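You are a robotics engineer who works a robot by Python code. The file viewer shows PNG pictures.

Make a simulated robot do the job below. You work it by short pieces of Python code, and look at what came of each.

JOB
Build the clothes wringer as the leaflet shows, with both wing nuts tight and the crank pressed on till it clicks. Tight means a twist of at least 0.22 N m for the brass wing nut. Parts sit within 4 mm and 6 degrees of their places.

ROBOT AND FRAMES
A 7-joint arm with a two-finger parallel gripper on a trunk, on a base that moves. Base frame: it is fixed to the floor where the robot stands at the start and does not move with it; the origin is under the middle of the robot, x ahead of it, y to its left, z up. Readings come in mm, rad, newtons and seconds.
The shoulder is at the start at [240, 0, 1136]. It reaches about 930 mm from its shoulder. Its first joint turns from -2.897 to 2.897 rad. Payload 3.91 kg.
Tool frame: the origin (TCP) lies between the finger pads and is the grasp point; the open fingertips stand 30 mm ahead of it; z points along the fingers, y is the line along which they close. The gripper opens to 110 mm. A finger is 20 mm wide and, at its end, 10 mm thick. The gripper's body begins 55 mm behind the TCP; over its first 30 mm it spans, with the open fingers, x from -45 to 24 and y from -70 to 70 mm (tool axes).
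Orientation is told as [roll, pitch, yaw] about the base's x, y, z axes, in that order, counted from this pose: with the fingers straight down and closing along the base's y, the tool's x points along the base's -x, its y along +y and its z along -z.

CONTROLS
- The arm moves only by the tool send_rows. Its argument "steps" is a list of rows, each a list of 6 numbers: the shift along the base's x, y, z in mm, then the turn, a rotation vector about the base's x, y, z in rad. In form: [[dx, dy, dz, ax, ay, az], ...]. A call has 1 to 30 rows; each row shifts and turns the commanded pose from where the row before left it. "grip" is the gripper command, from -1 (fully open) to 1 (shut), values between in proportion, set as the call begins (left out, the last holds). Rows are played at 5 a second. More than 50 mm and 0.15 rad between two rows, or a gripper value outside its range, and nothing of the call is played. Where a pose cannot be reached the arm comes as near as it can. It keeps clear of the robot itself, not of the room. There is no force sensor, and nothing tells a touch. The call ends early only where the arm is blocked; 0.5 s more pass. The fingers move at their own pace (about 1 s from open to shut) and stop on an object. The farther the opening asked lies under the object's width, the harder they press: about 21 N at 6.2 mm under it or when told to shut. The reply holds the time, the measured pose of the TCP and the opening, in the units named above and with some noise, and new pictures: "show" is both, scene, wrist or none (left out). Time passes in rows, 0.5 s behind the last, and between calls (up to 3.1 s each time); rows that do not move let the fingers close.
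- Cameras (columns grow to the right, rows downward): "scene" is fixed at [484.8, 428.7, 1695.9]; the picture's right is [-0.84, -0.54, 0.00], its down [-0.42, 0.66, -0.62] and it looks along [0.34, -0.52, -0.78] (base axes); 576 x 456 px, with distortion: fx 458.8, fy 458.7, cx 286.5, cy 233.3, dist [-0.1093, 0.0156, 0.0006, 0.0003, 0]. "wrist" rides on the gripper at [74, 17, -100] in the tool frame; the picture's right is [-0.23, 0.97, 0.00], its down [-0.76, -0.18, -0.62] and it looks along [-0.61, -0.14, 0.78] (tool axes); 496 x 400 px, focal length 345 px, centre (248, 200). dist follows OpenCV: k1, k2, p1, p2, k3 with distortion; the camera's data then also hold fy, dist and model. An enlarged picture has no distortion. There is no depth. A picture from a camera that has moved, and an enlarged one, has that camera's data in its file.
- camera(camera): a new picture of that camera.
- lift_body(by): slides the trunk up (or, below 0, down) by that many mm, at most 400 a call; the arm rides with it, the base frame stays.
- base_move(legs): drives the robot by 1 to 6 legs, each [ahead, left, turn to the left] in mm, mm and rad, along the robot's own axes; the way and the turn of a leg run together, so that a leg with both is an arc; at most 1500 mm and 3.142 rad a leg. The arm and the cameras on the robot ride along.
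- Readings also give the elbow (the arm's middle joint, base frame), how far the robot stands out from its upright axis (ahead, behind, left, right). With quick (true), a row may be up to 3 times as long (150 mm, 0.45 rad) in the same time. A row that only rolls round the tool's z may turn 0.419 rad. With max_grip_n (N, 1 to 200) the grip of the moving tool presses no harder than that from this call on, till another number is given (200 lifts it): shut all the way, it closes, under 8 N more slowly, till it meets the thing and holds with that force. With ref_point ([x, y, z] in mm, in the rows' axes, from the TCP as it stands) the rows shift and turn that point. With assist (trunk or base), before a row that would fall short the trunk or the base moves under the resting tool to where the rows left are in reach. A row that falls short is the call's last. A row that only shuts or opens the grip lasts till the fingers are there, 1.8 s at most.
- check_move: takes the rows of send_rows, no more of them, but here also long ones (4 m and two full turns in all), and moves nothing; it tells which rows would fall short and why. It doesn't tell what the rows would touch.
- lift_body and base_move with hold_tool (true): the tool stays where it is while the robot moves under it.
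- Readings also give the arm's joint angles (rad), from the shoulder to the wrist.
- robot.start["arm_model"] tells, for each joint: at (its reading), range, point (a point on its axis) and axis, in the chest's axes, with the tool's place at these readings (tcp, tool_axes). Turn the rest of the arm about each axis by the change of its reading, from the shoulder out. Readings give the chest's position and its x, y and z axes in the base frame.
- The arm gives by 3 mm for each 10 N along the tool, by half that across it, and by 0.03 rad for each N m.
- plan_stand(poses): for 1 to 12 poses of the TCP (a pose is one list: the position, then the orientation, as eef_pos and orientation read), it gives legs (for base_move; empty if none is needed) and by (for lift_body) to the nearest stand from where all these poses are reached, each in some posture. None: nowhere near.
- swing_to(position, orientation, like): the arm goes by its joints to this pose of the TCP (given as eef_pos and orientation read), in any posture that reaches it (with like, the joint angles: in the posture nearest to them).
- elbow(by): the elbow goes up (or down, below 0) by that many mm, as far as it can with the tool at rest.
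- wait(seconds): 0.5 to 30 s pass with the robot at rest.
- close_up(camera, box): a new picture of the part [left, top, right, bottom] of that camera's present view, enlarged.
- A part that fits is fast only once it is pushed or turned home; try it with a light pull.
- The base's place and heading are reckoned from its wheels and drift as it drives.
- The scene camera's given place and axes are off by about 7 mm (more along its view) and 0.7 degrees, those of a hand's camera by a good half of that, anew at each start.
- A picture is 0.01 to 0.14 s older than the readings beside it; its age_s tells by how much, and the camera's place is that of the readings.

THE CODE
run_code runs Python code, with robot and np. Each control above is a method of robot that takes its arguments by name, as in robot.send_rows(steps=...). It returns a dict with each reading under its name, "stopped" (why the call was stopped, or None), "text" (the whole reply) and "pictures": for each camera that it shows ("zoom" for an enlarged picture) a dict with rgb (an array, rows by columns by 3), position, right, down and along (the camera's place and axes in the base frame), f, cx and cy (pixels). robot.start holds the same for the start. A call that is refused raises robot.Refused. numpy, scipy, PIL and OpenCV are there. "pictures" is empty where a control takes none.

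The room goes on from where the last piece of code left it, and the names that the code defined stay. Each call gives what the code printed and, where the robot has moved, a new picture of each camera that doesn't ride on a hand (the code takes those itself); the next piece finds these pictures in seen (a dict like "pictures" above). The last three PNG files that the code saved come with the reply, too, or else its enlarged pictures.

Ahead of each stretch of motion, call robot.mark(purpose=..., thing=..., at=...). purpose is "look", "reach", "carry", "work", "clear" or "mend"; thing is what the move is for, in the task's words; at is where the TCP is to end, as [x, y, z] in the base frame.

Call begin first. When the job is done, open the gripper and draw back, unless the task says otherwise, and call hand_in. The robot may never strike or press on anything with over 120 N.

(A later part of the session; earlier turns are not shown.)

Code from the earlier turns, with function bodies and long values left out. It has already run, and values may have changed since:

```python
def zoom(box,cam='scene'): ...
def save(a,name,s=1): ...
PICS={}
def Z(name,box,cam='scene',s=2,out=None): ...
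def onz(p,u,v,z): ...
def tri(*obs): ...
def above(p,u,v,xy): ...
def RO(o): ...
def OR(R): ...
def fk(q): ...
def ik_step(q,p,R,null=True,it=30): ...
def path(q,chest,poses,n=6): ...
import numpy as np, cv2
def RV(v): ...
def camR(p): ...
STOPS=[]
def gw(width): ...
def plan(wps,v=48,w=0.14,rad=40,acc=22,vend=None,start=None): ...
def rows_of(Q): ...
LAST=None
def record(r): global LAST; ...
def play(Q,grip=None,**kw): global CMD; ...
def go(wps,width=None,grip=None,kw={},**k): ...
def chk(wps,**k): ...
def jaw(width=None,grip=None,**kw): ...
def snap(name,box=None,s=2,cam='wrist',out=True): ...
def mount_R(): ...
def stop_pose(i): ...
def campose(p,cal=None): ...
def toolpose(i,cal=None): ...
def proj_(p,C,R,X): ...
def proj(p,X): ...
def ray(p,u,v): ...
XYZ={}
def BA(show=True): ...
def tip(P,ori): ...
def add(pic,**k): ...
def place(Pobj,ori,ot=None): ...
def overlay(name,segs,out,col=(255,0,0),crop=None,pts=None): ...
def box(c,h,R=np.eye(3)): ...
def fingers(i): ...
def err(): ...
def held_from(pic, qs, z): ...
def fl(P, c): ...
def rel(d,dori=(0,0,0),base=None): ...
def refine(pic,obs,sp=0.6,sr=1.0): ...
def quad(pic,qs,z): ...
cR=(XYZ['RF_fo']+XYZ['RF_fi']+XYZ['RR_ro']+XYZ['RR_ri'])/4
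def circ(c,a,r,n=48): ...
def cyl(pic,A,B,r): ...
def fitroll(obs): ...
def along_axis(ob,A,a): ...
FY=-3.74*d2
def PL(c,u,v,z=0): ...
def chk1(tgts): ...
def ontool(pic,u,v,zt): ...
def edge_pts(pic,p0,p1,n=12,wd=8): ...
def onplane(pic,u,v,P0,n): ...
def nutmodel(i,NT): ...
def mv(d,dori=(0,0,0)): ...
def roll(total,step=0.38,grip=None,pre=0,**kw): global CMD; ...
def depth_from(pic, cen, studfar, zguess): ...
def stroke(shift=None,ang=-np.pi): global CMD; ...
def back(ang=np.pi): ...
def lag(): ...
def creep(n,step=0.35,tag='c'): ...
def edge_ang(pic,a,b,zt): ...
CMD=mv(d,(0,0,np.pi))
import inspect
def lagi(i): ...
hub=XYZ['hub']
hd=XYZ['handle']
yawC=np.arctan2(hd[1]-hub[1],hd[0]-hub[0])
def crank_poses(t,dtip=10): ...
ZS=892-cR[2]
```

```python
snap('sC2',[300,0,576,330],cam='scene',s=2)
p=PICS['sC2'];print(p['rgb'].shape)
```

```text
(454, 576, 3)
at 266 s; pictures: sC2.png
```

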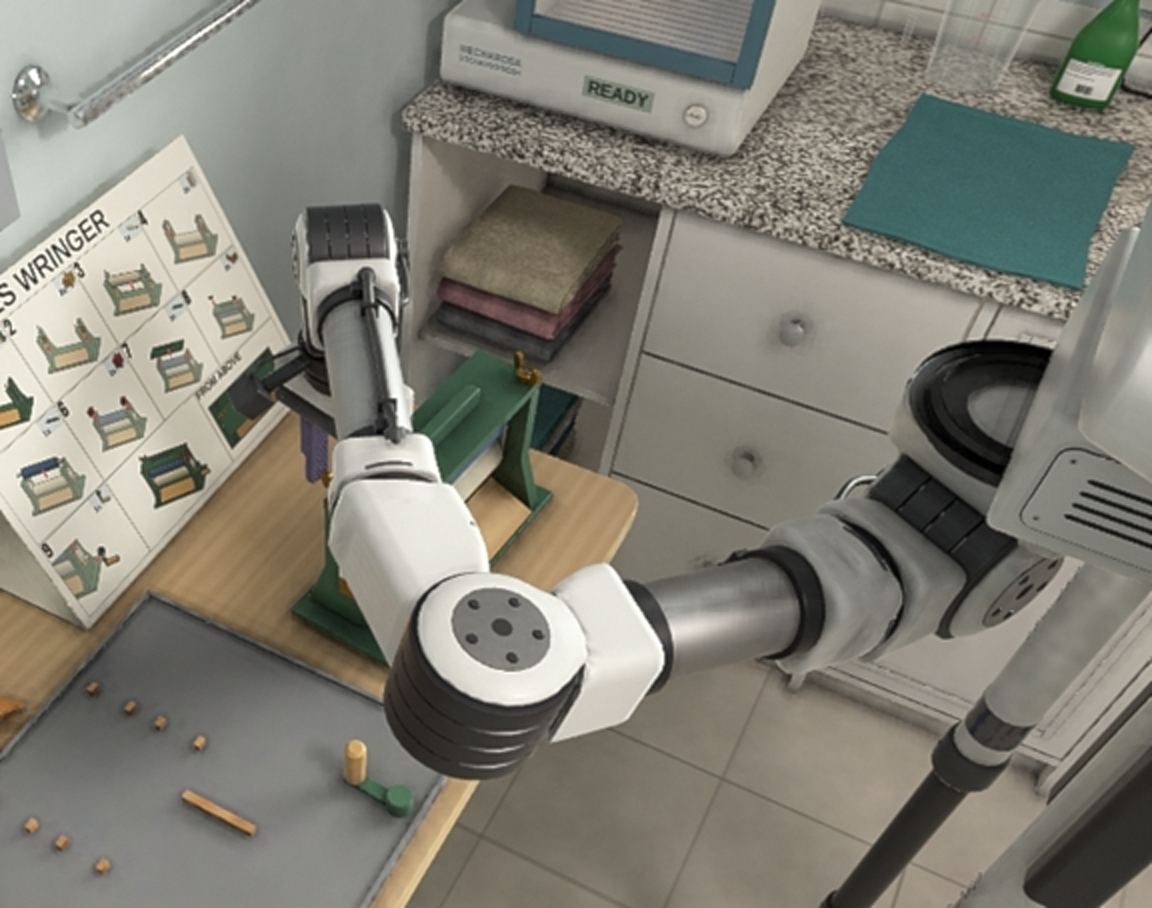

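```python
for q in ((793,688),(1045,798)): print('foot',onz('sC2',*q,0))
for z in (850,900,950):
    print(z,[onz('sC2',*q,z).round() for q in ((405,112),(660,185),(1060,305))])
print('table corner',onz('sC2',636,495,824),onz('sC2',535,452,824))
q0=np.array(LAST['joint angles']);ch0=np.array(LAST['chest position'])
for dx,dy in ((0,-150),(0,-220),(-40,-200)):
  for t in (0.45,):
    p1,o2,ot=crank_poses(t);pre=place(PL(cR,0,-65,ZS),o2,ot);fin=place(PL(cR,0,-20,ZS),o2,ot)
    print('shift',dx,dy,'t',t)
    path(q0,ch0+[dx,dy,0],[CMD+[0,0,45,0,0,0],p1+[0,0,80,0,0,0],p1,p1+[0,0,80,0,0,0],np.r_[720,-300,1000,0,0,-0.8],pre+[-40,-20,60,0,0,0],pre,fin])
```

```text
foot [  450.52 -1063.73    -0.  ]
foot [   21.34 -1064.55     0.  ]
850 [array([ 1272., -1020.,   850.]), array([  888., -1032.,   850.]), array([  384., -1035.,   850.])]
900 [array([1226., -935.,  900.]), array([ 864., -946.,  900.]), array([ 390., -949.,  900.])]
950 [array([1180., -849.,  950.]), array([ 841., -859.,  950.]), array([ 395., -862.,  950.])]
table corner [ 689.58 -496.89  824.  ] [ 809.1  -500.57  824.  ]
shift 0 -150 t 0.45
[ 870.09 -193.49 1058.07    0.      0.     -1.79] q [-0.45  1.48  1.85  1.62 -1.26 -1.54  2.56] err 0.0 0.00 elbow [ 547.  -46. 1197.]
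[701.71 -32.8  942.16   0.    -0.45  -0.05] q [-1.28  1.02  1.93  1.97 -0.91 -1.22  1.38] err 0.0 0.00 elbow [ 267.  -75. 1031.]
[701.71 -32.8  862.16   0.    -0.45  -0.05] q [-1.33  0.75  2.    1.93 -0.67 -1.28  1.51] err 0.0 0.00 elbow [ 279. -119.  941.]
[701.71 -32.8  942.16   0.    -0.45  -0.05] q [-1.24  0.85  1.82  1.97 -0.82 -1.39  1.42] err 0.0 0.00 elbow [289. -90. 977.]
[ 720.  -300.  1000.     0.     0.    -0.8] q [-0.62  1.4   1.87  2.25 -1.26 -1.47  1.13] err 0.0 0.00 elbow [ 487.  -26. 1167.]
[ 782.39 -540.78  960.7     0.      1.12   -1.64] q [ 0.85  1.62  2.54  1.63 -1.31 -1.98  1.23] err 0.0 0.00 elbow [ 776. -407. 1222.]
[ 822.39 -520.78  900.7     0.      1.12   -1.64] q [ 0.8   1.46  2.56  1.52 -1.09 -1.99  1.33] err 0.0 0.00 elbow [ 785. -389. 1164.]
[ 825.32 -475.88  900.7     0.      1.12   -1.64] q [ 0.69  1.47  2.57  1.61 -1.03 -1.98  1.35] err 1.1 0.00 elbow [ 783. -347. 1168.]
shift 0 -220 t 0.45
[ 870.09 -193.49 1058.07    0.      0.     -1.79] q [-0.51  1.46  1.85  1.5  -1.22 -1.57  2.74] err 0.0 0.00 elbow [ 526. -108. 1190.]
[701.71 -32.8  942.16   0.    -0.45  -0.05] q [-1.23  1.02  1.87  1.75 -0.95 -1.24  1.56] err 0.0 0.00 elbow [ 282. -138. 1031.]
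[701.71 -32.8  862.16   0.    -0.45  -0.05] q [-1.25  0.78  1.9   1.72 -0.73 -1.27  1.67] err 0.0 0.00 elbow [ 295. -172.  952.]
[701.71 -32.8  942.16   0.    -0.45  -0.05] q [-1.19  0.88  1.76  1.75 -0.85 -1.38  1.59] err 0.0 0.00 elbow [ 301. -148.  988.]
[ 720.  -300.  1000.     0.     0.    -0.8] q [-0.79  1.38  1.88  2.17 -1.24 -1.48  1.38] err 0.0 0.00 elbow [ 428.  -90. 1162.]
[ 782.39 -540.78  960.7     0.      1.12   -1.64] q [ 0.67  1.65  2.54  1.8  -1.24 -1.95  1.24] err 0.0 0.00 elbow [ 772. -414. 1234.]
[ 822.39 -520.78  900.7     0.      1.12   -1.64] q [ 0.62  1.48  2.57  1.67 -1.   -1.97  1.35] err 2.3 0.01 elbow [ 780. -393. 1171.]
[ 825.32 -475.88  900.7     0.      1.12   -1.64] q [ 0.5   1.48  2.57  1.74 -0.92 -1.97  1.39] err 3.7 0.01 elbow [ 770. -351. 1173.]
shift -40 -200 t 0.45
[ 870.09 -193.49 1058.07    0.      0.     -1.79] q [-0.39  1.47  1.87  1.4  -1.2  -1.57  2.73] err 0.0 0.00 elbow [ 527. -103. 1191.]
[701.71 -32.8  942.16   0.    -0.45  -0.05] q [-1.13  1.01  1.87  1.75 -0.9  -1.23  1.47] err 0.0 0.00 elbow [ 273. -106. 1030.]
[701.71 -32.8  862.16   0.    -0.45  -0.05] q [-1.15  0.77  1.89  1.72 -0.69 -1.26  1.58] err 0.0 0.00 elbow [ 283. -142.  950.]
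[701.71 -32.8  942.16   0.    -0.45  -0.05] q [-1.09  0.87  1.75  1.75 -0.8  -1.37  1.5 ] err 0.0 0.00 elbow [ 292. -119.  986.]
[ 720.  -300.  1000.     0.     0.    -0.8] q [-0.64  1.38  1.89  2.08 -1.21 -1.5   1.32] err 0.0 0.00 elbow [ 441.  -75. 1158.]
[ 782.39 -540.78  960.7     0.      1.12   -1.64] q [ 0.72  1.62  2.54  1.64 -1.18 -1.98  1.36] err 0.0 0.00 elbow [ 736. -410. 1224.]
[ 822.39 -520.78  900.7     0.      1.12   -1.64] q [ 0.68  1.45  2.55  1.51 -0.94 -1.98  1.48] err 0.0 0.00 elbow [ 743. -394. 1161.]
[ 825.32 -475.88  900.7     0.      1.12   -1.64] q [ 0.56  1.46  2.56  1.58 -0.87 -1.97  1.51] err 0.0 0.00 elbow [ 736. -353. 1164.]
at 266 s; pictures: none, as the robot has not moved
```

```python
import io,contextlib
def qpath(q,chest,poses):
    out=[]
    for ps in poses:
        with contextlib.redirect_stdout(io.StringIO()): q=path(q,chest,[ps],n=5)
        P,R,_,_=fk(q);out.append((q.copy(),np.linalg.norm(P+chest-ps[:3])))
    return out
for t in (0.4,0.55,0.7):
  for dx,dy in ((0,0),(-80,0),(0,-120),(-70,-100),(0,-300),(-100,-300)):
    p1,o2,ot=crank_poses(t);pre=place(PL(cR,0,-65,ZS),o2,ot);fin=place(PL(cR,0,-20,ZS),o2,ot)
    o=qpath(q0,ch0+[dx,dy,-10],[CMD+[0,0,45,0,0,0],p1+[0,0,80,0,0,0],p1,p1+[0,0,80,0,0,0],np.r_[720,-300,1000,0,0,-0.8],pre+[-40,-20,60,0,0,0],pre,fin])
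    print(t,dx,dy,'above j4 %.2f e%.0f'%(o[1][0][3],o[1][1]),'pick j4 %.2f'%o[2][0][3],'pre',o[6][0][[2,3,5]],'e%.0f'%o[6][1],'fin',o[7][0][[2,3,5]],'e%.0f'%o[7][1])
```

```text
0.4 0 0 above j4 2.34 e0 pick j4 2.30 pre [ 2.57  1.01 -2.01] e15 fin [ 2.57  1.18 -2.01] e10
0.4 -80 0 above j4 2.15 e0 pick j4 2.12 pre [ 2.49  0.66 -2.01] e17 fin [ 2.53  0.87 -2.01] e12
0.4 0 -120 above j4 2.04 e0 pick j4 2.01 pre [ 2.57  1.43 -2.01] e6 fin [ 2.57  1.53 -2.01] e6
0.4 -70 -100 above j4 1.96 e0 pick j4 1.93 pre [ 2.56  1.13 -2.01] e7 fin [ 2.56  1.25 -2.01] e4
0.4 0 -300 above j4 1.46 e0 pick j4 1.43 pre [ 2.57  1.8  -2.  ] e9 fin [ 2.57  1.84 -1.99] e9
0.4 -100 -300 above j4 1.26 e0 pick j4 1.24 pre [ 2.53  1.46 -1.99] e0 fin [ 2.52  1.5  -1.98] e0
0.55 0 0 above j4 2.39 e0 pick j4 2.34 pre [ 2.47  1.11 -2.01] e1 fin [ 2.48  1.26 -1.99] e0
0.55 -80 0 above j4 2.22 e0 pick j4 2.18 pre [ 2.4   0.78 -2.01] e4 fin [ 2.43  0.97 -2.01] e1
0.55 0 -120 above j4 2.08 e0 pick j4 2.05 pre [ 2.5   1.5  -1.95] e0 fin [ 2.51  1.6  -1.93] e0
0.55 -70 -100 above j4 2.02 e0 pick j4 1.98 pre [ 2.46  1.21 -1.98] e0 fin [ 2.47  1.32 -1.97] e0
0.55 0 -300 above j4 1.49 e0 pick j4 1.46 pre [ 2.53  1.85 -1.89] e0 fin [ 2.52  1.89 -1.89] e0
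0.55 -100 -300 above j4 1.32 e0 pick j4 1.29 pre [ 2.45  1.51 -1.91] e0 fin [ 2.44  1.55 -1.9 ] e0
0.7 0 0 above j4 2.43 e0 pick j4 2.37 pre [ 2.39  1.2  -1.93] e0 fin [ 2.41  1.35 -1.91] e0
0.7 -80 0 above j4 2.28 e0 pick j4 2.22 pre [ 2.33  0.9  -1.96] e0 fin [ 2.35  1.06 -1.94] e0
0.7 0 -120 above j4 2.11 e0 pick j4 2.06 pre [ 2.42  1.56 -1.87] e0 fin [ 2.43  1.66 -1.86] e0
0.7 -70 -100 above j4 2.06 e0 pick j4 2.01 pre [ 2.39  1.28 -1.9 ] e0 fin [ 2.39  1.38 -1.89] e0
0.7 0 -300 above j4 1.52 e0 pick j4 1.47 pre [ 2.44  1.89 -1.82] e0 fin [ 2.44  1.92 -1.81] e0
0.7 -100 -300 above j4 1.37 e0 pick j4 1.32 pre [ 2.38  1.55 -1.84] e0 fin [ 2.36  1.58 -1.82] e0
at 266 s; pictures: none, as the robot has not moved
```

```python
t=0.7;p1,o2,ot=crank_poses(t);pre=place(PL(cR,0,-65,ZS),o2,ot);fin=place(PL(cR,0,-20,ZS),o2,ot)
for sh in (140,180):
    S=np.array([0,sh,0,0,0,0])
    a=CMD+[0,0,45,0,0,0]
    chk1([a,a+S]+[w+S for w in (np.r_[780,-90,1050,0,-0.2,-1.0],p1+[-20,0,60,0,0,0],p1,p1+[0,0,90,0,0,0])])
    chk1([a,a+S]+[w+S for w in (p1+[0,0,90,0,0,0],np.r_[700,-300,1060,0,0,-0.8],pre+[-40,-30,90,0,0,0],pre,fin)])
```

```text
would fall short: row 4 (row 4: the arm would meet the robot's body; short by 42.0 mm and 0.262 rad; another posture of the arm reaches the last pose; with assist the robot looks for a place from which the rows are in reach)
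would fall short: row 3 (row 3: the arm would meet the robot's body; short by 24.0 mm and 0.175 rad; another posture of the arm reaches the last pose; with assist the robot looks for a place from which the rows are in reach)
would fall short: row 4 (row 4: the arm would meet the robot's body; short by 40.0 mm and 0.244 rad; another posture of the arm reaches the last pose; with assist the robot looks for a place from which the rows are in reach)
would fall short: row 3 (row 3: the arm would meet the robot's body; short by 14.0 mm and 0.087 rad; another posture of the arm reaches the last pose; with assist the robot looks for a place from which the rows are in reach)
at 266 s; pictures: scene
```

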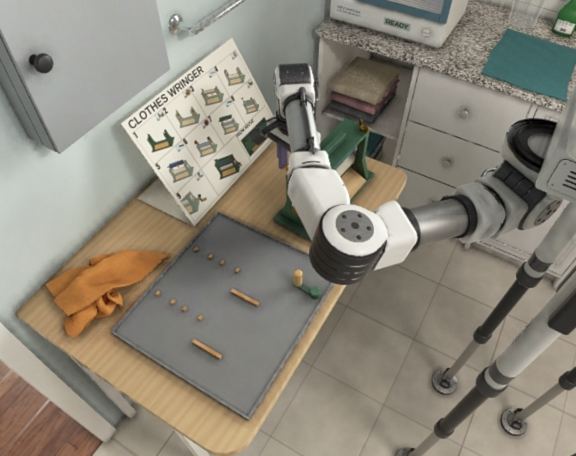

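```python
def ck(tgts):
    Q=np.array([CMD]+[np.array(t,float) for t in tgts]);return robot.check_move(steps=rows_of(Q))['text'].split('; another')[0].split('; with')[0][:130]
a=CMD+[0,0,45,0,0,0]
for t in (0.6,0.7):
  p1,o2,ot=crank_poses(t);pre=place(PL(cR,0,-65,ZS),o2,ot);fin=place(PL(cR,0,-20,ZS),o2,ot)
  for sx,sy in ((60,60),(60,140),(100,100),(100,180),(140,160)):
    S=np.array([sx,sy,0,0,0,0])
    print(t,sx,sy,'|',ck([a,a+S]+[w+S for w in (np.r_[780,-90,1050,0,-0.2,-1.0],p1+[-20,0,60,0,0,0],p1,p1+[0,0,90,0,0,0])]),'|',
    ck([a,a+S]+[w+S for w in (p1+[0,0,90,0,0,0],np.r_[700,-300,1060,0,0,-0.8],pre+[-40,-30,90,0,0,0],pre,fin)]))
```

```text
0.6 60 60 | would fall short: row 4 (row 4: the arm would meet the robot's body; short by 4.0 mm and 0.017 rad | every row is in reach
0.6 60 140 | every row is in reach | every row is in reach
0.6 100 100 | every row is in reach | every row is in reach
0.6 100 180 | every row is in reach | every row is in reach
0.6 140 160 | every row is in reach | every row is in reach
0.7 60 60 | would fall short: row 4 (row 4: the arm would meet the robot's body; short by 19.0 mm and 0.122 rad | every row is in reach
0.7 60 140 | would fall short: row 4 (row 4: the arm would meet the robot's body; short by 10.0 mm and 0.052 rad | every row is in reach
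0.7 100 100 | every row is in reach | every row is in reach
0.7 100 180 | every row is in reach | every row is in reach
0.7 140 160 | every row is in reach | every row is in reach
at 266 s; pictures: scene
```

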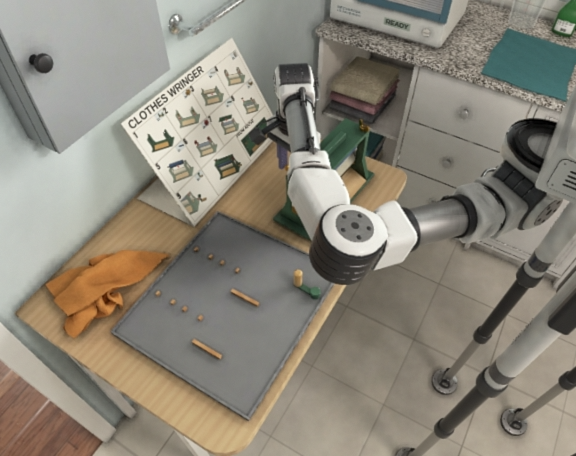

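```python
snap('sF',cam='scene',out=False)
def ring(cx,cy,r,z=0): return [np.array([cx+r*np.cos(a),cy+r*np.sin(a),z]) for a in np.linspace(0,2*np.pi,40)]
for nm in ('sF','S0'):
    im=cv2.resize(PICS[nm]['rgb'],None,fx=2,fy=2);im=cv2.copyMakeBorder(im,0,200,0,300,cv2.BORDER_CONSTANT)
    for (cx,cy),col in (((186,-229),(0,255,0)),((76,-399),(255,0,0))):
        pts=np.array([proj(nm,P) for P in ring(cx,cy,340)]);cv2.polylines(im,[pts.astype(np.int32)],False,col,2)
    save(im,nm+'_fp.png',1)
```

```text
at 266 s; pictures: sF_fp.png, S0_fp.png
```

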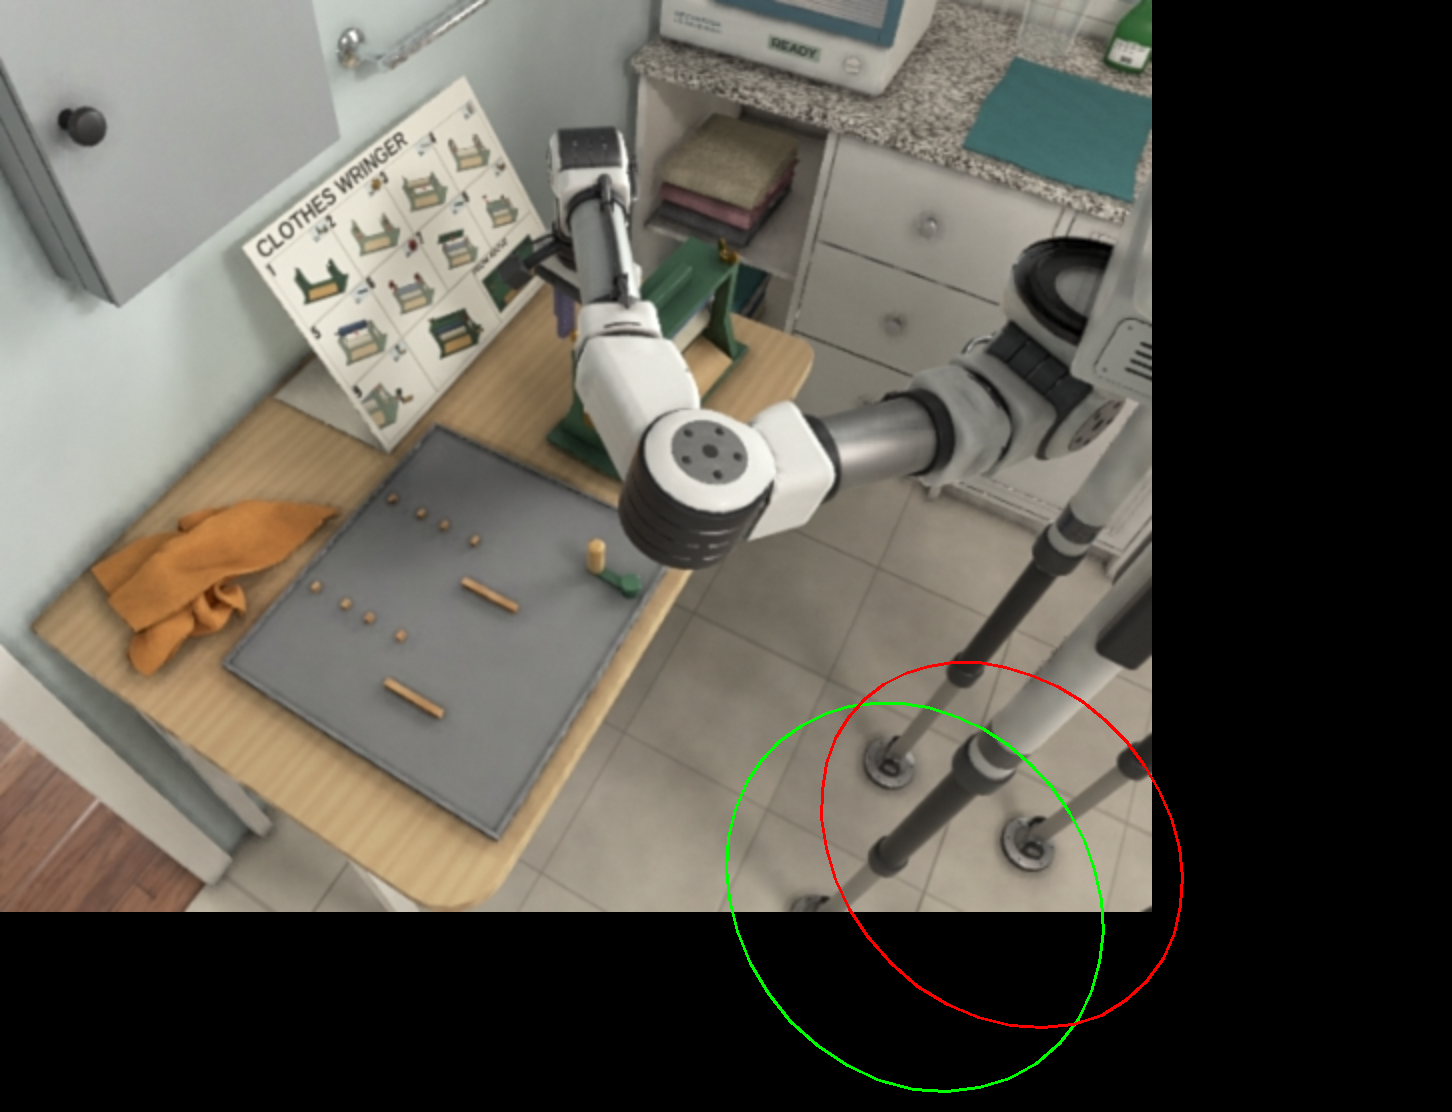

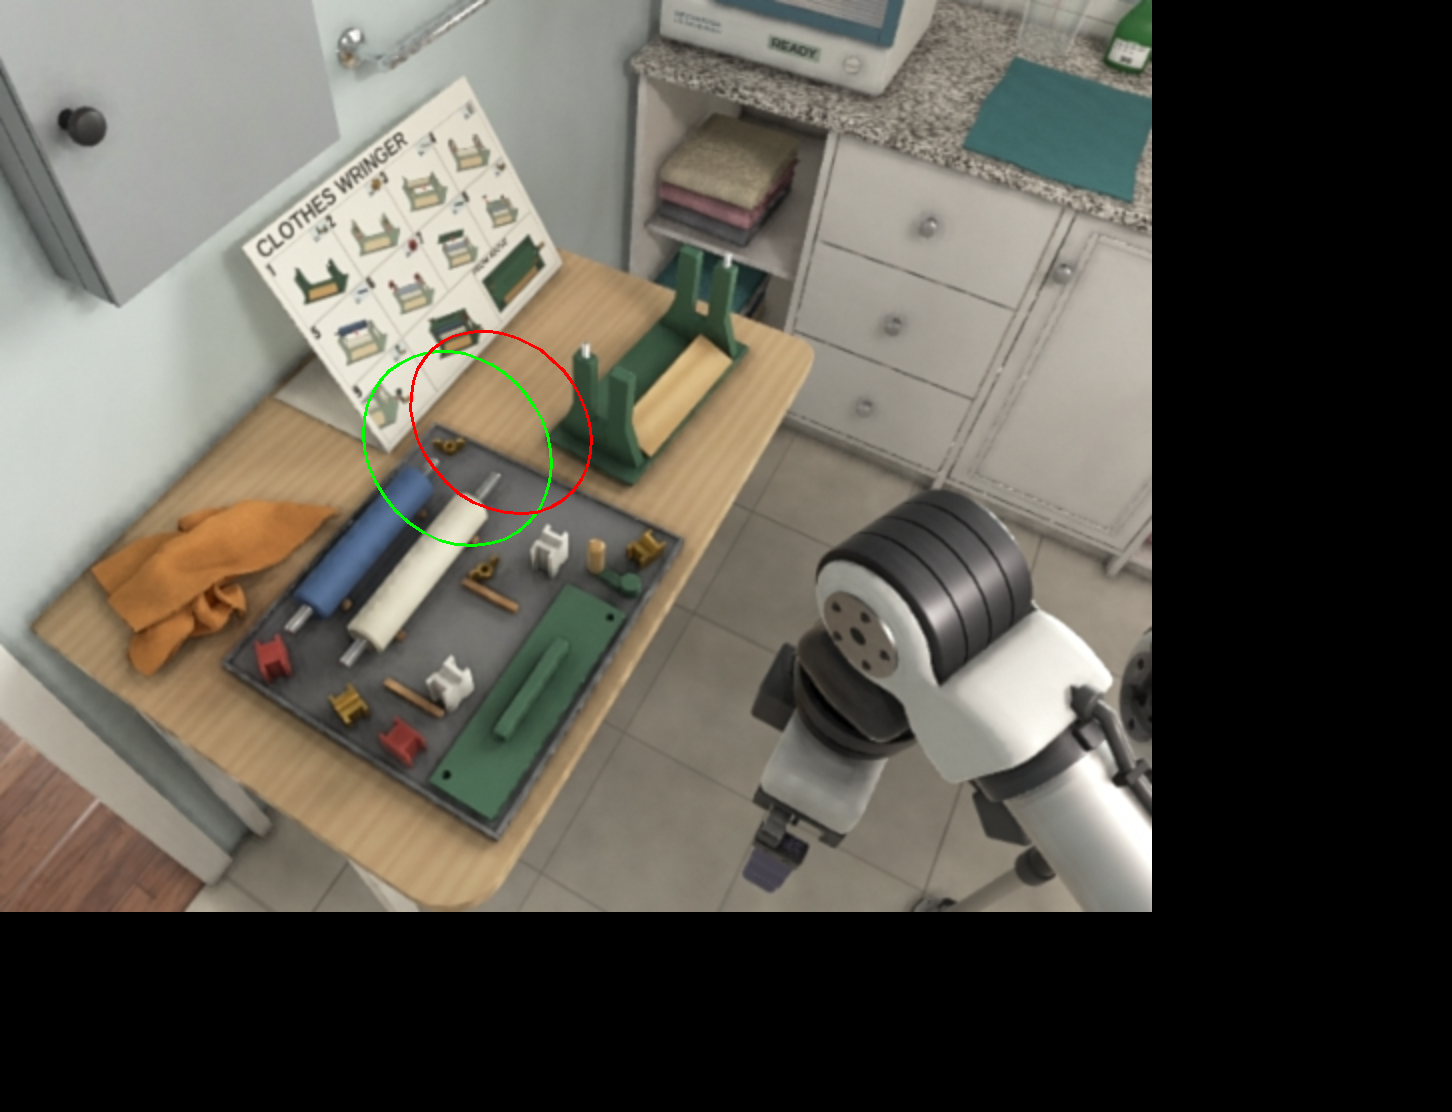

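```python
robot.mark(purpose="clear",thing="left wing nut",at=[869,-194,1056])
go([CMD+[0,0,43,0,0,0]],v=30)
snap('w124a',[120,20,380,230],out=False)
robot.mark(purpose="reach",thing="crank",at=[869,-194,1056])
r=robot.base_move(legs=[[-110,-170,0]],hold_tool=True);print(r['text']);record(r)
snap('w125a',[120,20,380,230],out=False)
save(np.hstack([PICS['w124a']['rgb'],PICS['w125a']['rgb']]),'a.png')
```

```text
3 rows
#124 t267.4 pos [ 868.5 -193.  1056. ] err [-1.59  0.49 -0.07] rot err mrad [ 1. -2.  1.] fk err [-229.41  155.33  166.76] cam err [-1.26  0.4   2.63] w 49.6 q [-1.09  1.74  1.37  1.95 -1.8  -1.7   0.89] stopped None
t: 272.1
eef_pos: [868.0, -193.7, 1054.9]
orientation: [0.002, 0.001, -1.786]
width: 49.6
joint angles: [-1.049, 1.712, 1.426, 1.358, -1.677, -1.738, 1.459]
elbow: [519.9, -112.9, 1195.1]
trunk travel left (down, up): [-656.0, 26.0]
robot x, y, heading: [75.8, -403.7, 0.008]
stands out: [855.0, 340.0, 355.0, 340.0]
chest position: [212.0, -402.9, 1140.6]
chest axes: [[1.0, 0.0009, -0.0001], [-0.0009, 1.0, 0.0], [0.0001, 0.0, 1.0]]
#125 t272.1 pos [ 868.  -193.7 1054.9] err [-2.09 -0.21 -1.17] rot err mrad [ 1. -2.  2.] fk err [-309.38  148.1   249.47] cam err [-2.56 -0.7   1.93] w 49.6 q [-1.05  1.71  1.43  1.36 -1.68 -1.74  1.46] stopped None
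at 272 s; pictures: scene, a.png
```

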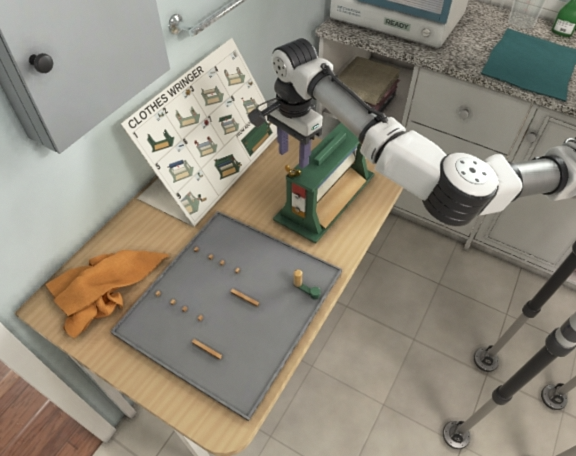

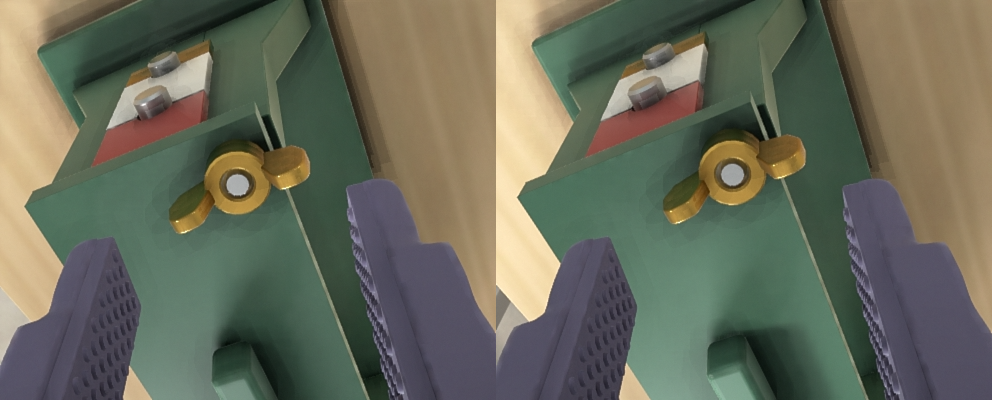

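```python
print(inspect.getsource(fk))
import types
mine={'q0','ch0','a','b','t','p','v','S','o','hub','hd','p1','zt','T','ys','y','s','j','f','r','im','pts','pre','fin','ot','o2','ZS','x','st','e','q','z','pA','pB','L1'}
for n,fn in list(globals().items()):
    if isinstance(fn,types.FunctionType) and fn.__globals__ is globals():
        def names(c):
            s_=set()
            import dis
            for ins in dis.get_instructions(c):
                if ins.opname=='LOAD_GLOBAL': s_.add(ins.argval)
            for k in c.co_consts:
                if isinstance(k,types.CodeType): s_|=names(k)
            return s_
        u=names(fn.__code__)&mine
        if u: print(n,u)
```

```text
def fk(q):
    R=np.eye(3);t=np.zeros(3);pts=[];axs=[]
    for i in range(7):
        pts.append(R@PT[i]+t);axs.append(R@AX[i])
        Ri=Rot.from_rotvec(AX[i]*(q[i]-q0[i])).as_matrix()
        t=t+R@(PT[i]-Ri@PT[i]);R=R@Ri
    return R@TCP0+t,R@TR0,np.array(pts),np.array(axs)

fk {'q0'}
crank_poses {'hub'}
at 272 s; pictures: none, as the robot has not moved
```

```python
q0=np.array(robot.start['arm_model']['at'])
for i,(cp,ca) in ((125,(r['chest position'],r['chest axes'])),):
    P_,R_,_,_=fk(STOPS[i]['q']);ch=np.array(ca).T;STOPS[i]['fkp']=ch@P_+cp;STOPS[i]['fkR']=ch@R_;print(STOPS[i]['fkp']-CMD[:3])
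STOPS[124]['fkp']=STOPS[124]['pos'].copy();STOPS[124]['fkR']=RO(STOPS[124]['ori'])
for nm in ('w124a','w125a'): save(PICS[nm]['rgb'],nm+'.png',2)
```

```text
[-3.52  1.4  -0.05]
at 272 s; pictures: w124a.png, w125a.png
```

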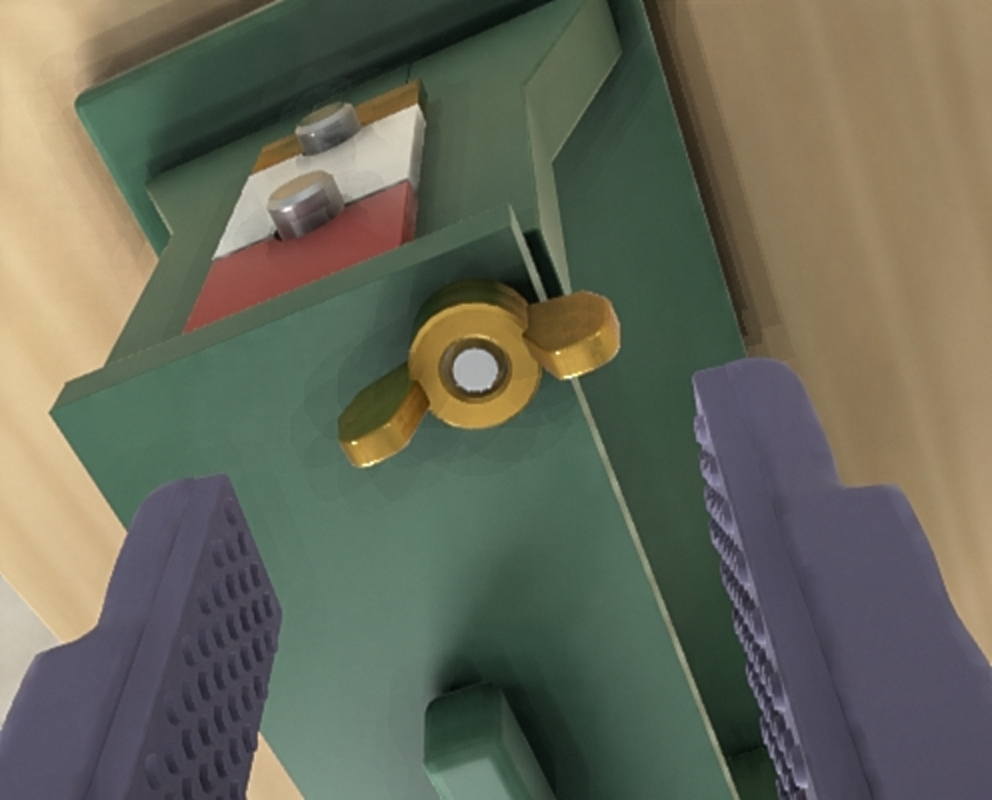

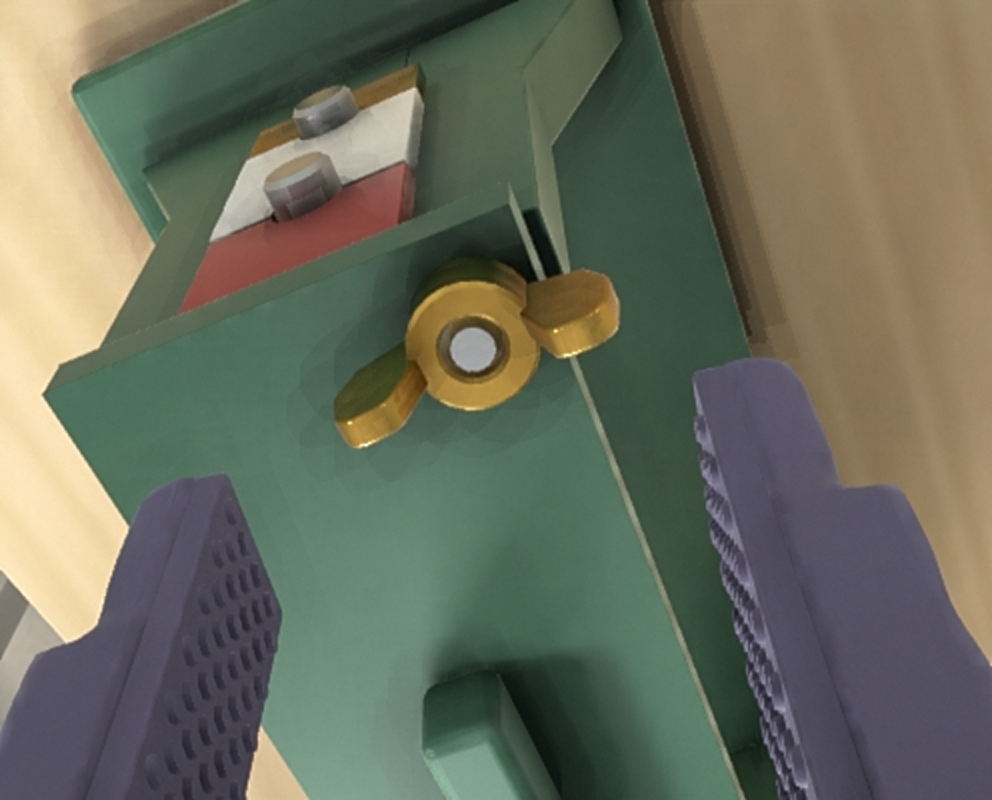

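```python
prs=[((475,370),(473,350),989.6),((52,411),(45,394),979.7),((78,104),(73,93),834),((430,765),(427,752),1000)]
DD=[]
for A_,B_,z_ in prs:
    P0=onz('w124a',*A_,z_);P1=onz('w125a',*B_,z_);DD.append(P1-P0);print(P0,P1-P0)
DR=np.mean(DD,0);print(DR)
tC=0.67
p1,o2,otC=crank_poses(tC);p1[:3]+=DR
zt1=RO(p1[3:])[:,2]
pg=p1+[-14,0,42,0,0,0]
W=[np.r_[800,-100,1040,0,-0.15,-1.2],np.r_[690,-35,960,0,-0.55,-0.25],pg]
print(p1,pg);chk(W,rad=70)
_=path(np.array(LAST['joint angles']),np.array(LAST['chest position']),W+[p1])
```

```text
[ 867.97 -194.06  989.6 ] [0.12 2.62 0.  ]
[ 808.2  -177.43  979.7 ] [0.07 2.36 0.  ]
[ 783.03 -160.27  834.  ] [-0.4   2.13  0.  ]
[ 834.98 -246.12 1000.  ] [0.21 2.78 0.  ]
[0.   2.47 0.  ]
[697.99 -30.13 860.52   0.    -0.67  -0.05] [683.99 -30.13 902.52   0.    -0.67  -0.05]
16 every row is in reach
[ 800.   -100.   1040.      0.     -0.15   -1.2 ] q [-1.33  1.73  1.49  1.43 -1.85 -1.61  1.08] err 0.0 0.00 elbow [ 430.  -66. 1200.]
[690.   -35.   960.     0.    -0.55  -0.25] q [-1.9   1.42  1.48  1.88 -1.62 -1.17  0.3 ] err 0.0 0.00 elbow [ 230.  -54. 1091.]
[683.99 -30.13 902.52   0.    -0.67  -0.05] q [-2.    1.25  1.56  1.96 -1.35 -1.04  0.13] err 0.0 0.00 elbow [ 201.  -78. 1026.]
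[697.99 -30.13 860.52   0.    -0.67  -0.05] q [-1.97  1.15  1.59  1.91 -1.27 -1.03  0.16] err 0.0 0.00 elbow [216. -87. 993.]
at 272 s; pictures: scene
```

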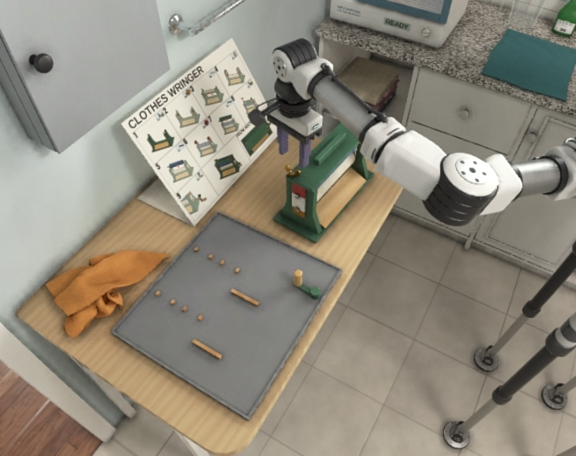

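```python
qn=np.array(LAST['joint angles']);cn=np.array(LAST['chest position'])
for tt in (0.55,0.67,0.75):
    p1_,o2_,ot_=crank_poses(tt);pre=place(PL(cR,0,-65,ZS)+DR,o2_,ot_);fin=place(PL(cR,0,-20,ZS)+DR,o2_,ot_)
    W2=[p1_+[0,0,60,0,0,0],np.r_[660,-200,1000,0,-0.2,-0.5],np.r_[690,-480,1000,0,0.5,-1.3],pre+[-20,-30,40,0,0,0],pre,fin]
    oo=qpath(qn,cn,W+W2);print(tt,[ (q_.round(2),round(e_,1)) for q_,e_ in oo[-2:]]);print(ck(W+W2))
```

```text
0.55 [(array([-0.02,  1.81,  2.26,  1.42, -1.58, -1.91,  0.39]), np.float64(0.0)), (array([-0.13,  1.83,  2.24,  1.51, -1.52, -1.89,  0.39]), np.float64(0.0))]
every row is in reach
0.67 [(array([-0.1 ,  1.82,  2.18,  1.47, -1.58, -1.85,  0.39]), np.float64(0.0)), (array([-0.21,  1.83,  2.16,  1.55, -1.52, -1.84,  0.4 ]), np.float64(0.0))]
every row is in reach
0.75 [(array([-0.15,  1.82,  2.12,  1.51, -1.57, -1.82,  0.39]), np.float64(0.0)), (array([-0.26,  1.83,  2.11,  1.58, -1.52, -1.8 ,  0.41]), np.float64(0.0))]
every row is in reach
at 272 s; pictures: scene
```

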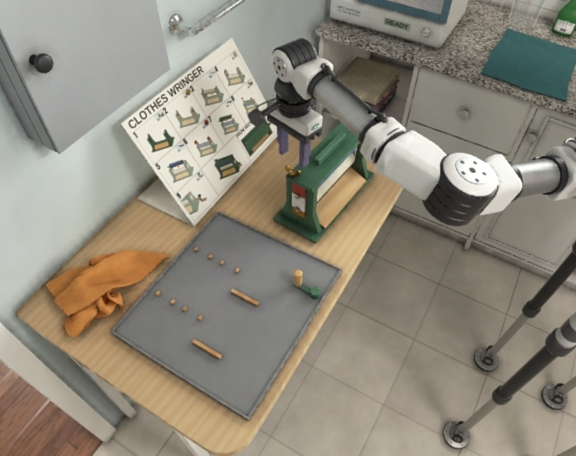

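```python
tC=0.63
p1,o2,otC=crank_poses(tC);p1[:3]+=DR
pg=p1+[-12,0,38,0,0,0]
W=[np.r_[800,-100,1040,0,-0.15,-1.2],np.r_[690,-35,960,0,-0.52,-0.25],pg]
robot.mark(purpose="reach",thing="crank",at=[round(float(x),1) for x in p1[:3]])
go(W,width=42,rad=70)
snap('w126');snap('w126a',[130,30,370,225]);snap('s126',[270,240,350,320],cam='scene')
```

```text
16 rows
#126 t275.7 pos [684.5 -30.2 898.4] err [-2.13 -0.04 -0.53] rot err mrad [ 1. -2.  1.] fk err [-3.39  2.3   1.65] cam err [-1.99  1.6   1.86] w 41.4 q [-1.98  1.22  1.53  1.95 -1.33 -1.1   0.13] stopped None
at 276 s; pictures: scene, w126.png, w126a.png, s126.png
```

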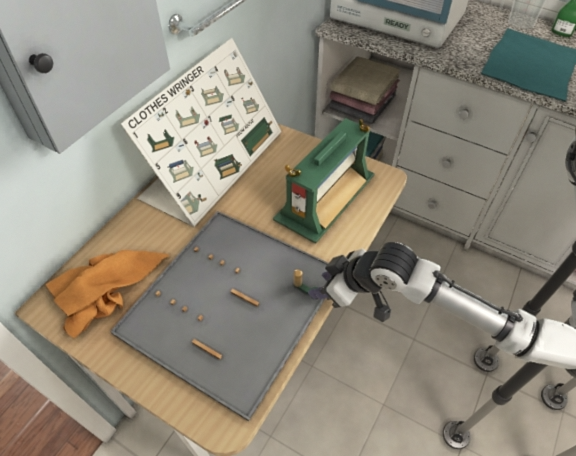

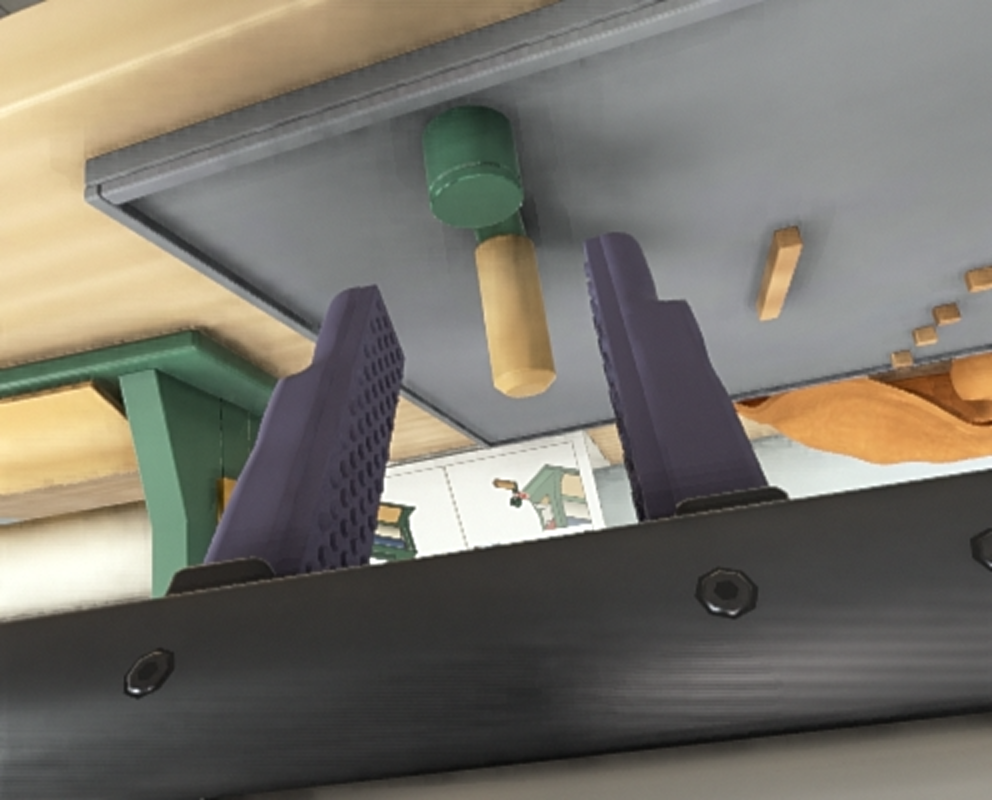

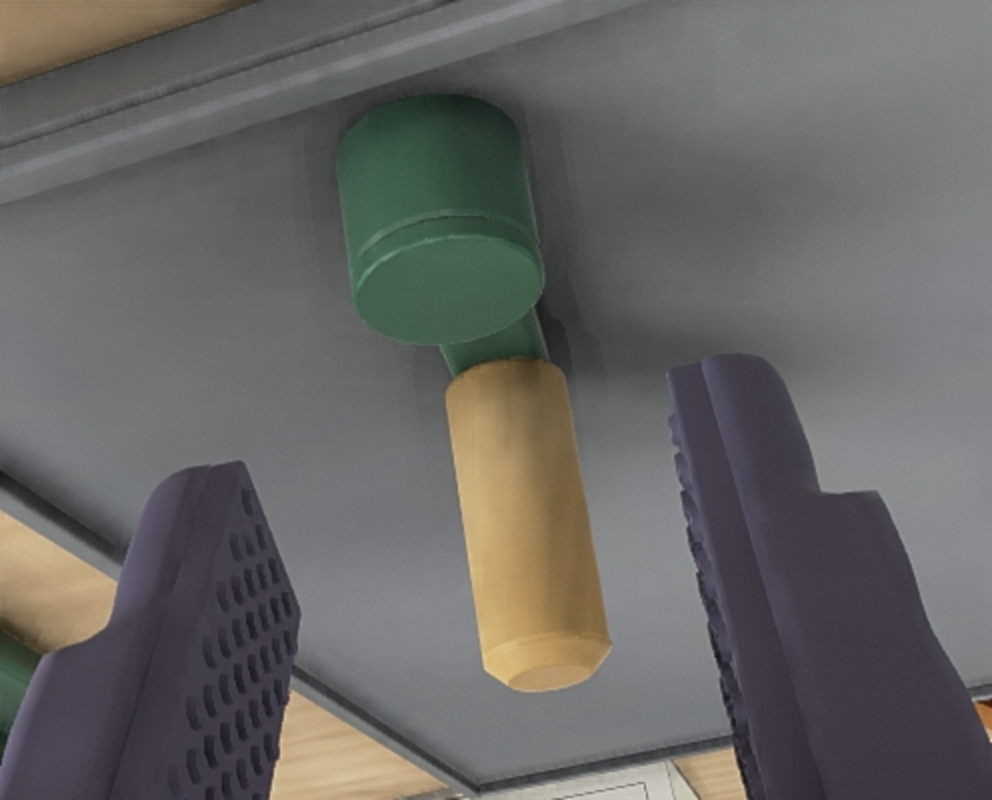

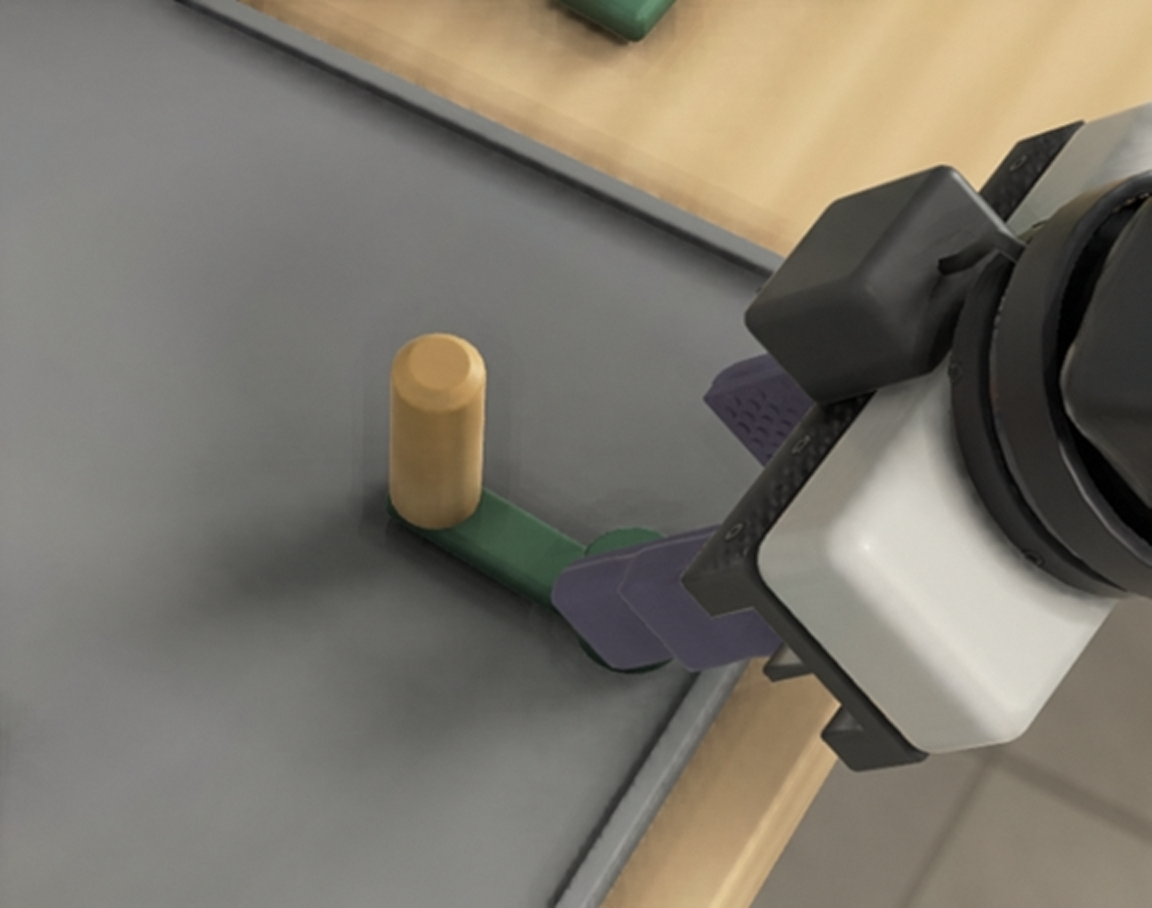

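```python
print('hub top',onz('w126a',448,289,846.5),'handle',onz('w126a',551,678,879.8), 'exp',hub+DR,hd+DR)
print(tri(('w126a',448,289),('sB',763,597)),tri(('w126a',551,678),('sB',449,257)))
H=onz('w126a',448,289,846.5);HD=onz('w126a',551,678,879.8)
overlay('w126a',cyl('w126a',H,H-[0,0,17.8],11)+cyl('w126a',HD-[0,0,3],HD-[0,0,45],9),'a.png')
```

```text
hub top [708.37 -30.77 846.5 ] handle [755.44 -33.02 879.8 ] exp [710.39 -30.78 846.45] [756.01 -33.2  879.82]
(array([709.86, -32.03, 846.29]), array([1.21, 1.21])) (array([755.8 , -34.08, 880.28]), array([1.16, 1.16]))
at 276 s; pictures: a.png
```

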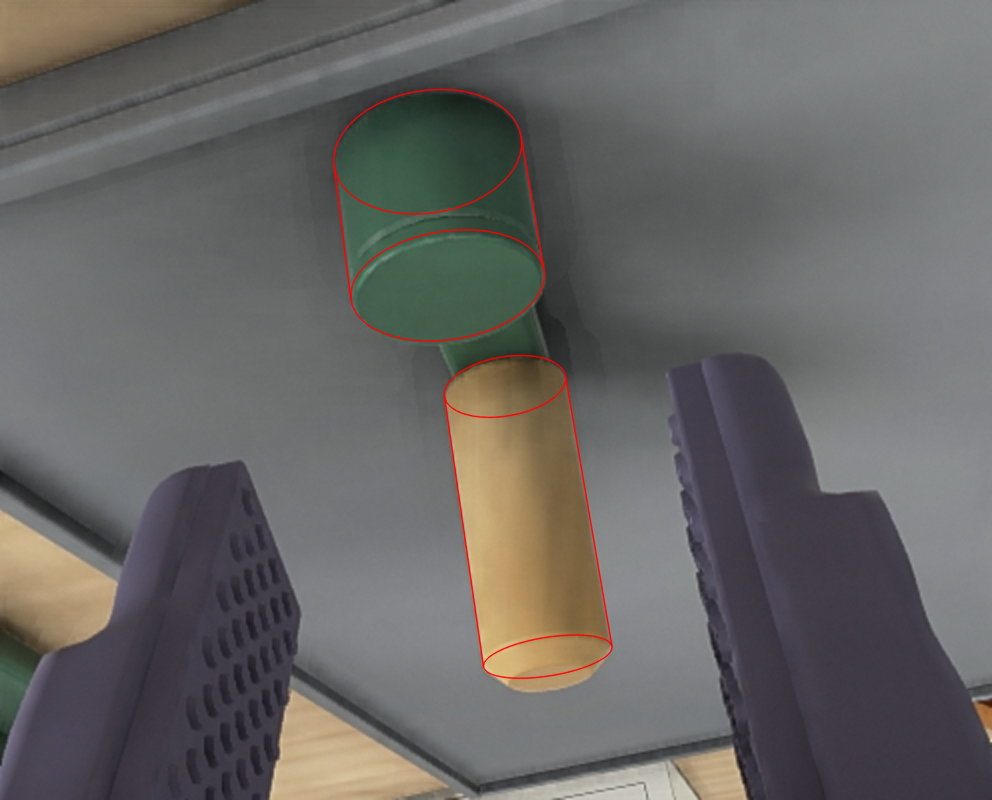

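```python
g=p1.copy();g[:3]+=[2.1-0.5,0,0.0]
robot.mark(purpose="reach",thing="crank",at=[round(float(x),1) for x in p1[:3]])
go([g],v=22)
snap('w127a',[150,75,350,235],out=False)
jaw(grip=1)
snap('w128a',[150,75,350,235]);snap('s128',[275,250,335,310],cam='scene')
```

```text
3 rows
#127 t277.0 pos [696.4 -30.5 859.6] err [-3.83 -0.34 -1.33] rot err mrad [-0. -2. -1.] fk err [-3.41 -0.04 -1.36] cam err [-2.89  0.1   0.66] w 41.4 q [-1.96  1.18  1.59  1.9  -1.28 -1.05  0.15] stopped None
#128 t278.0 pos [696.3 -30.5 859.7] err [-3.93 -0.34 -1.23] rot err mrad [-0. -2. -1.] fk err [-3.81  0.8  -1.39] cam err [-2.99  0.1   0.66] w 21.7 q [-1.96  1.18  1.59  1.9  -1.28 -1.05  0.15] stopped None
at 278 s; pictures: scene, w128a.png, s128.png
```

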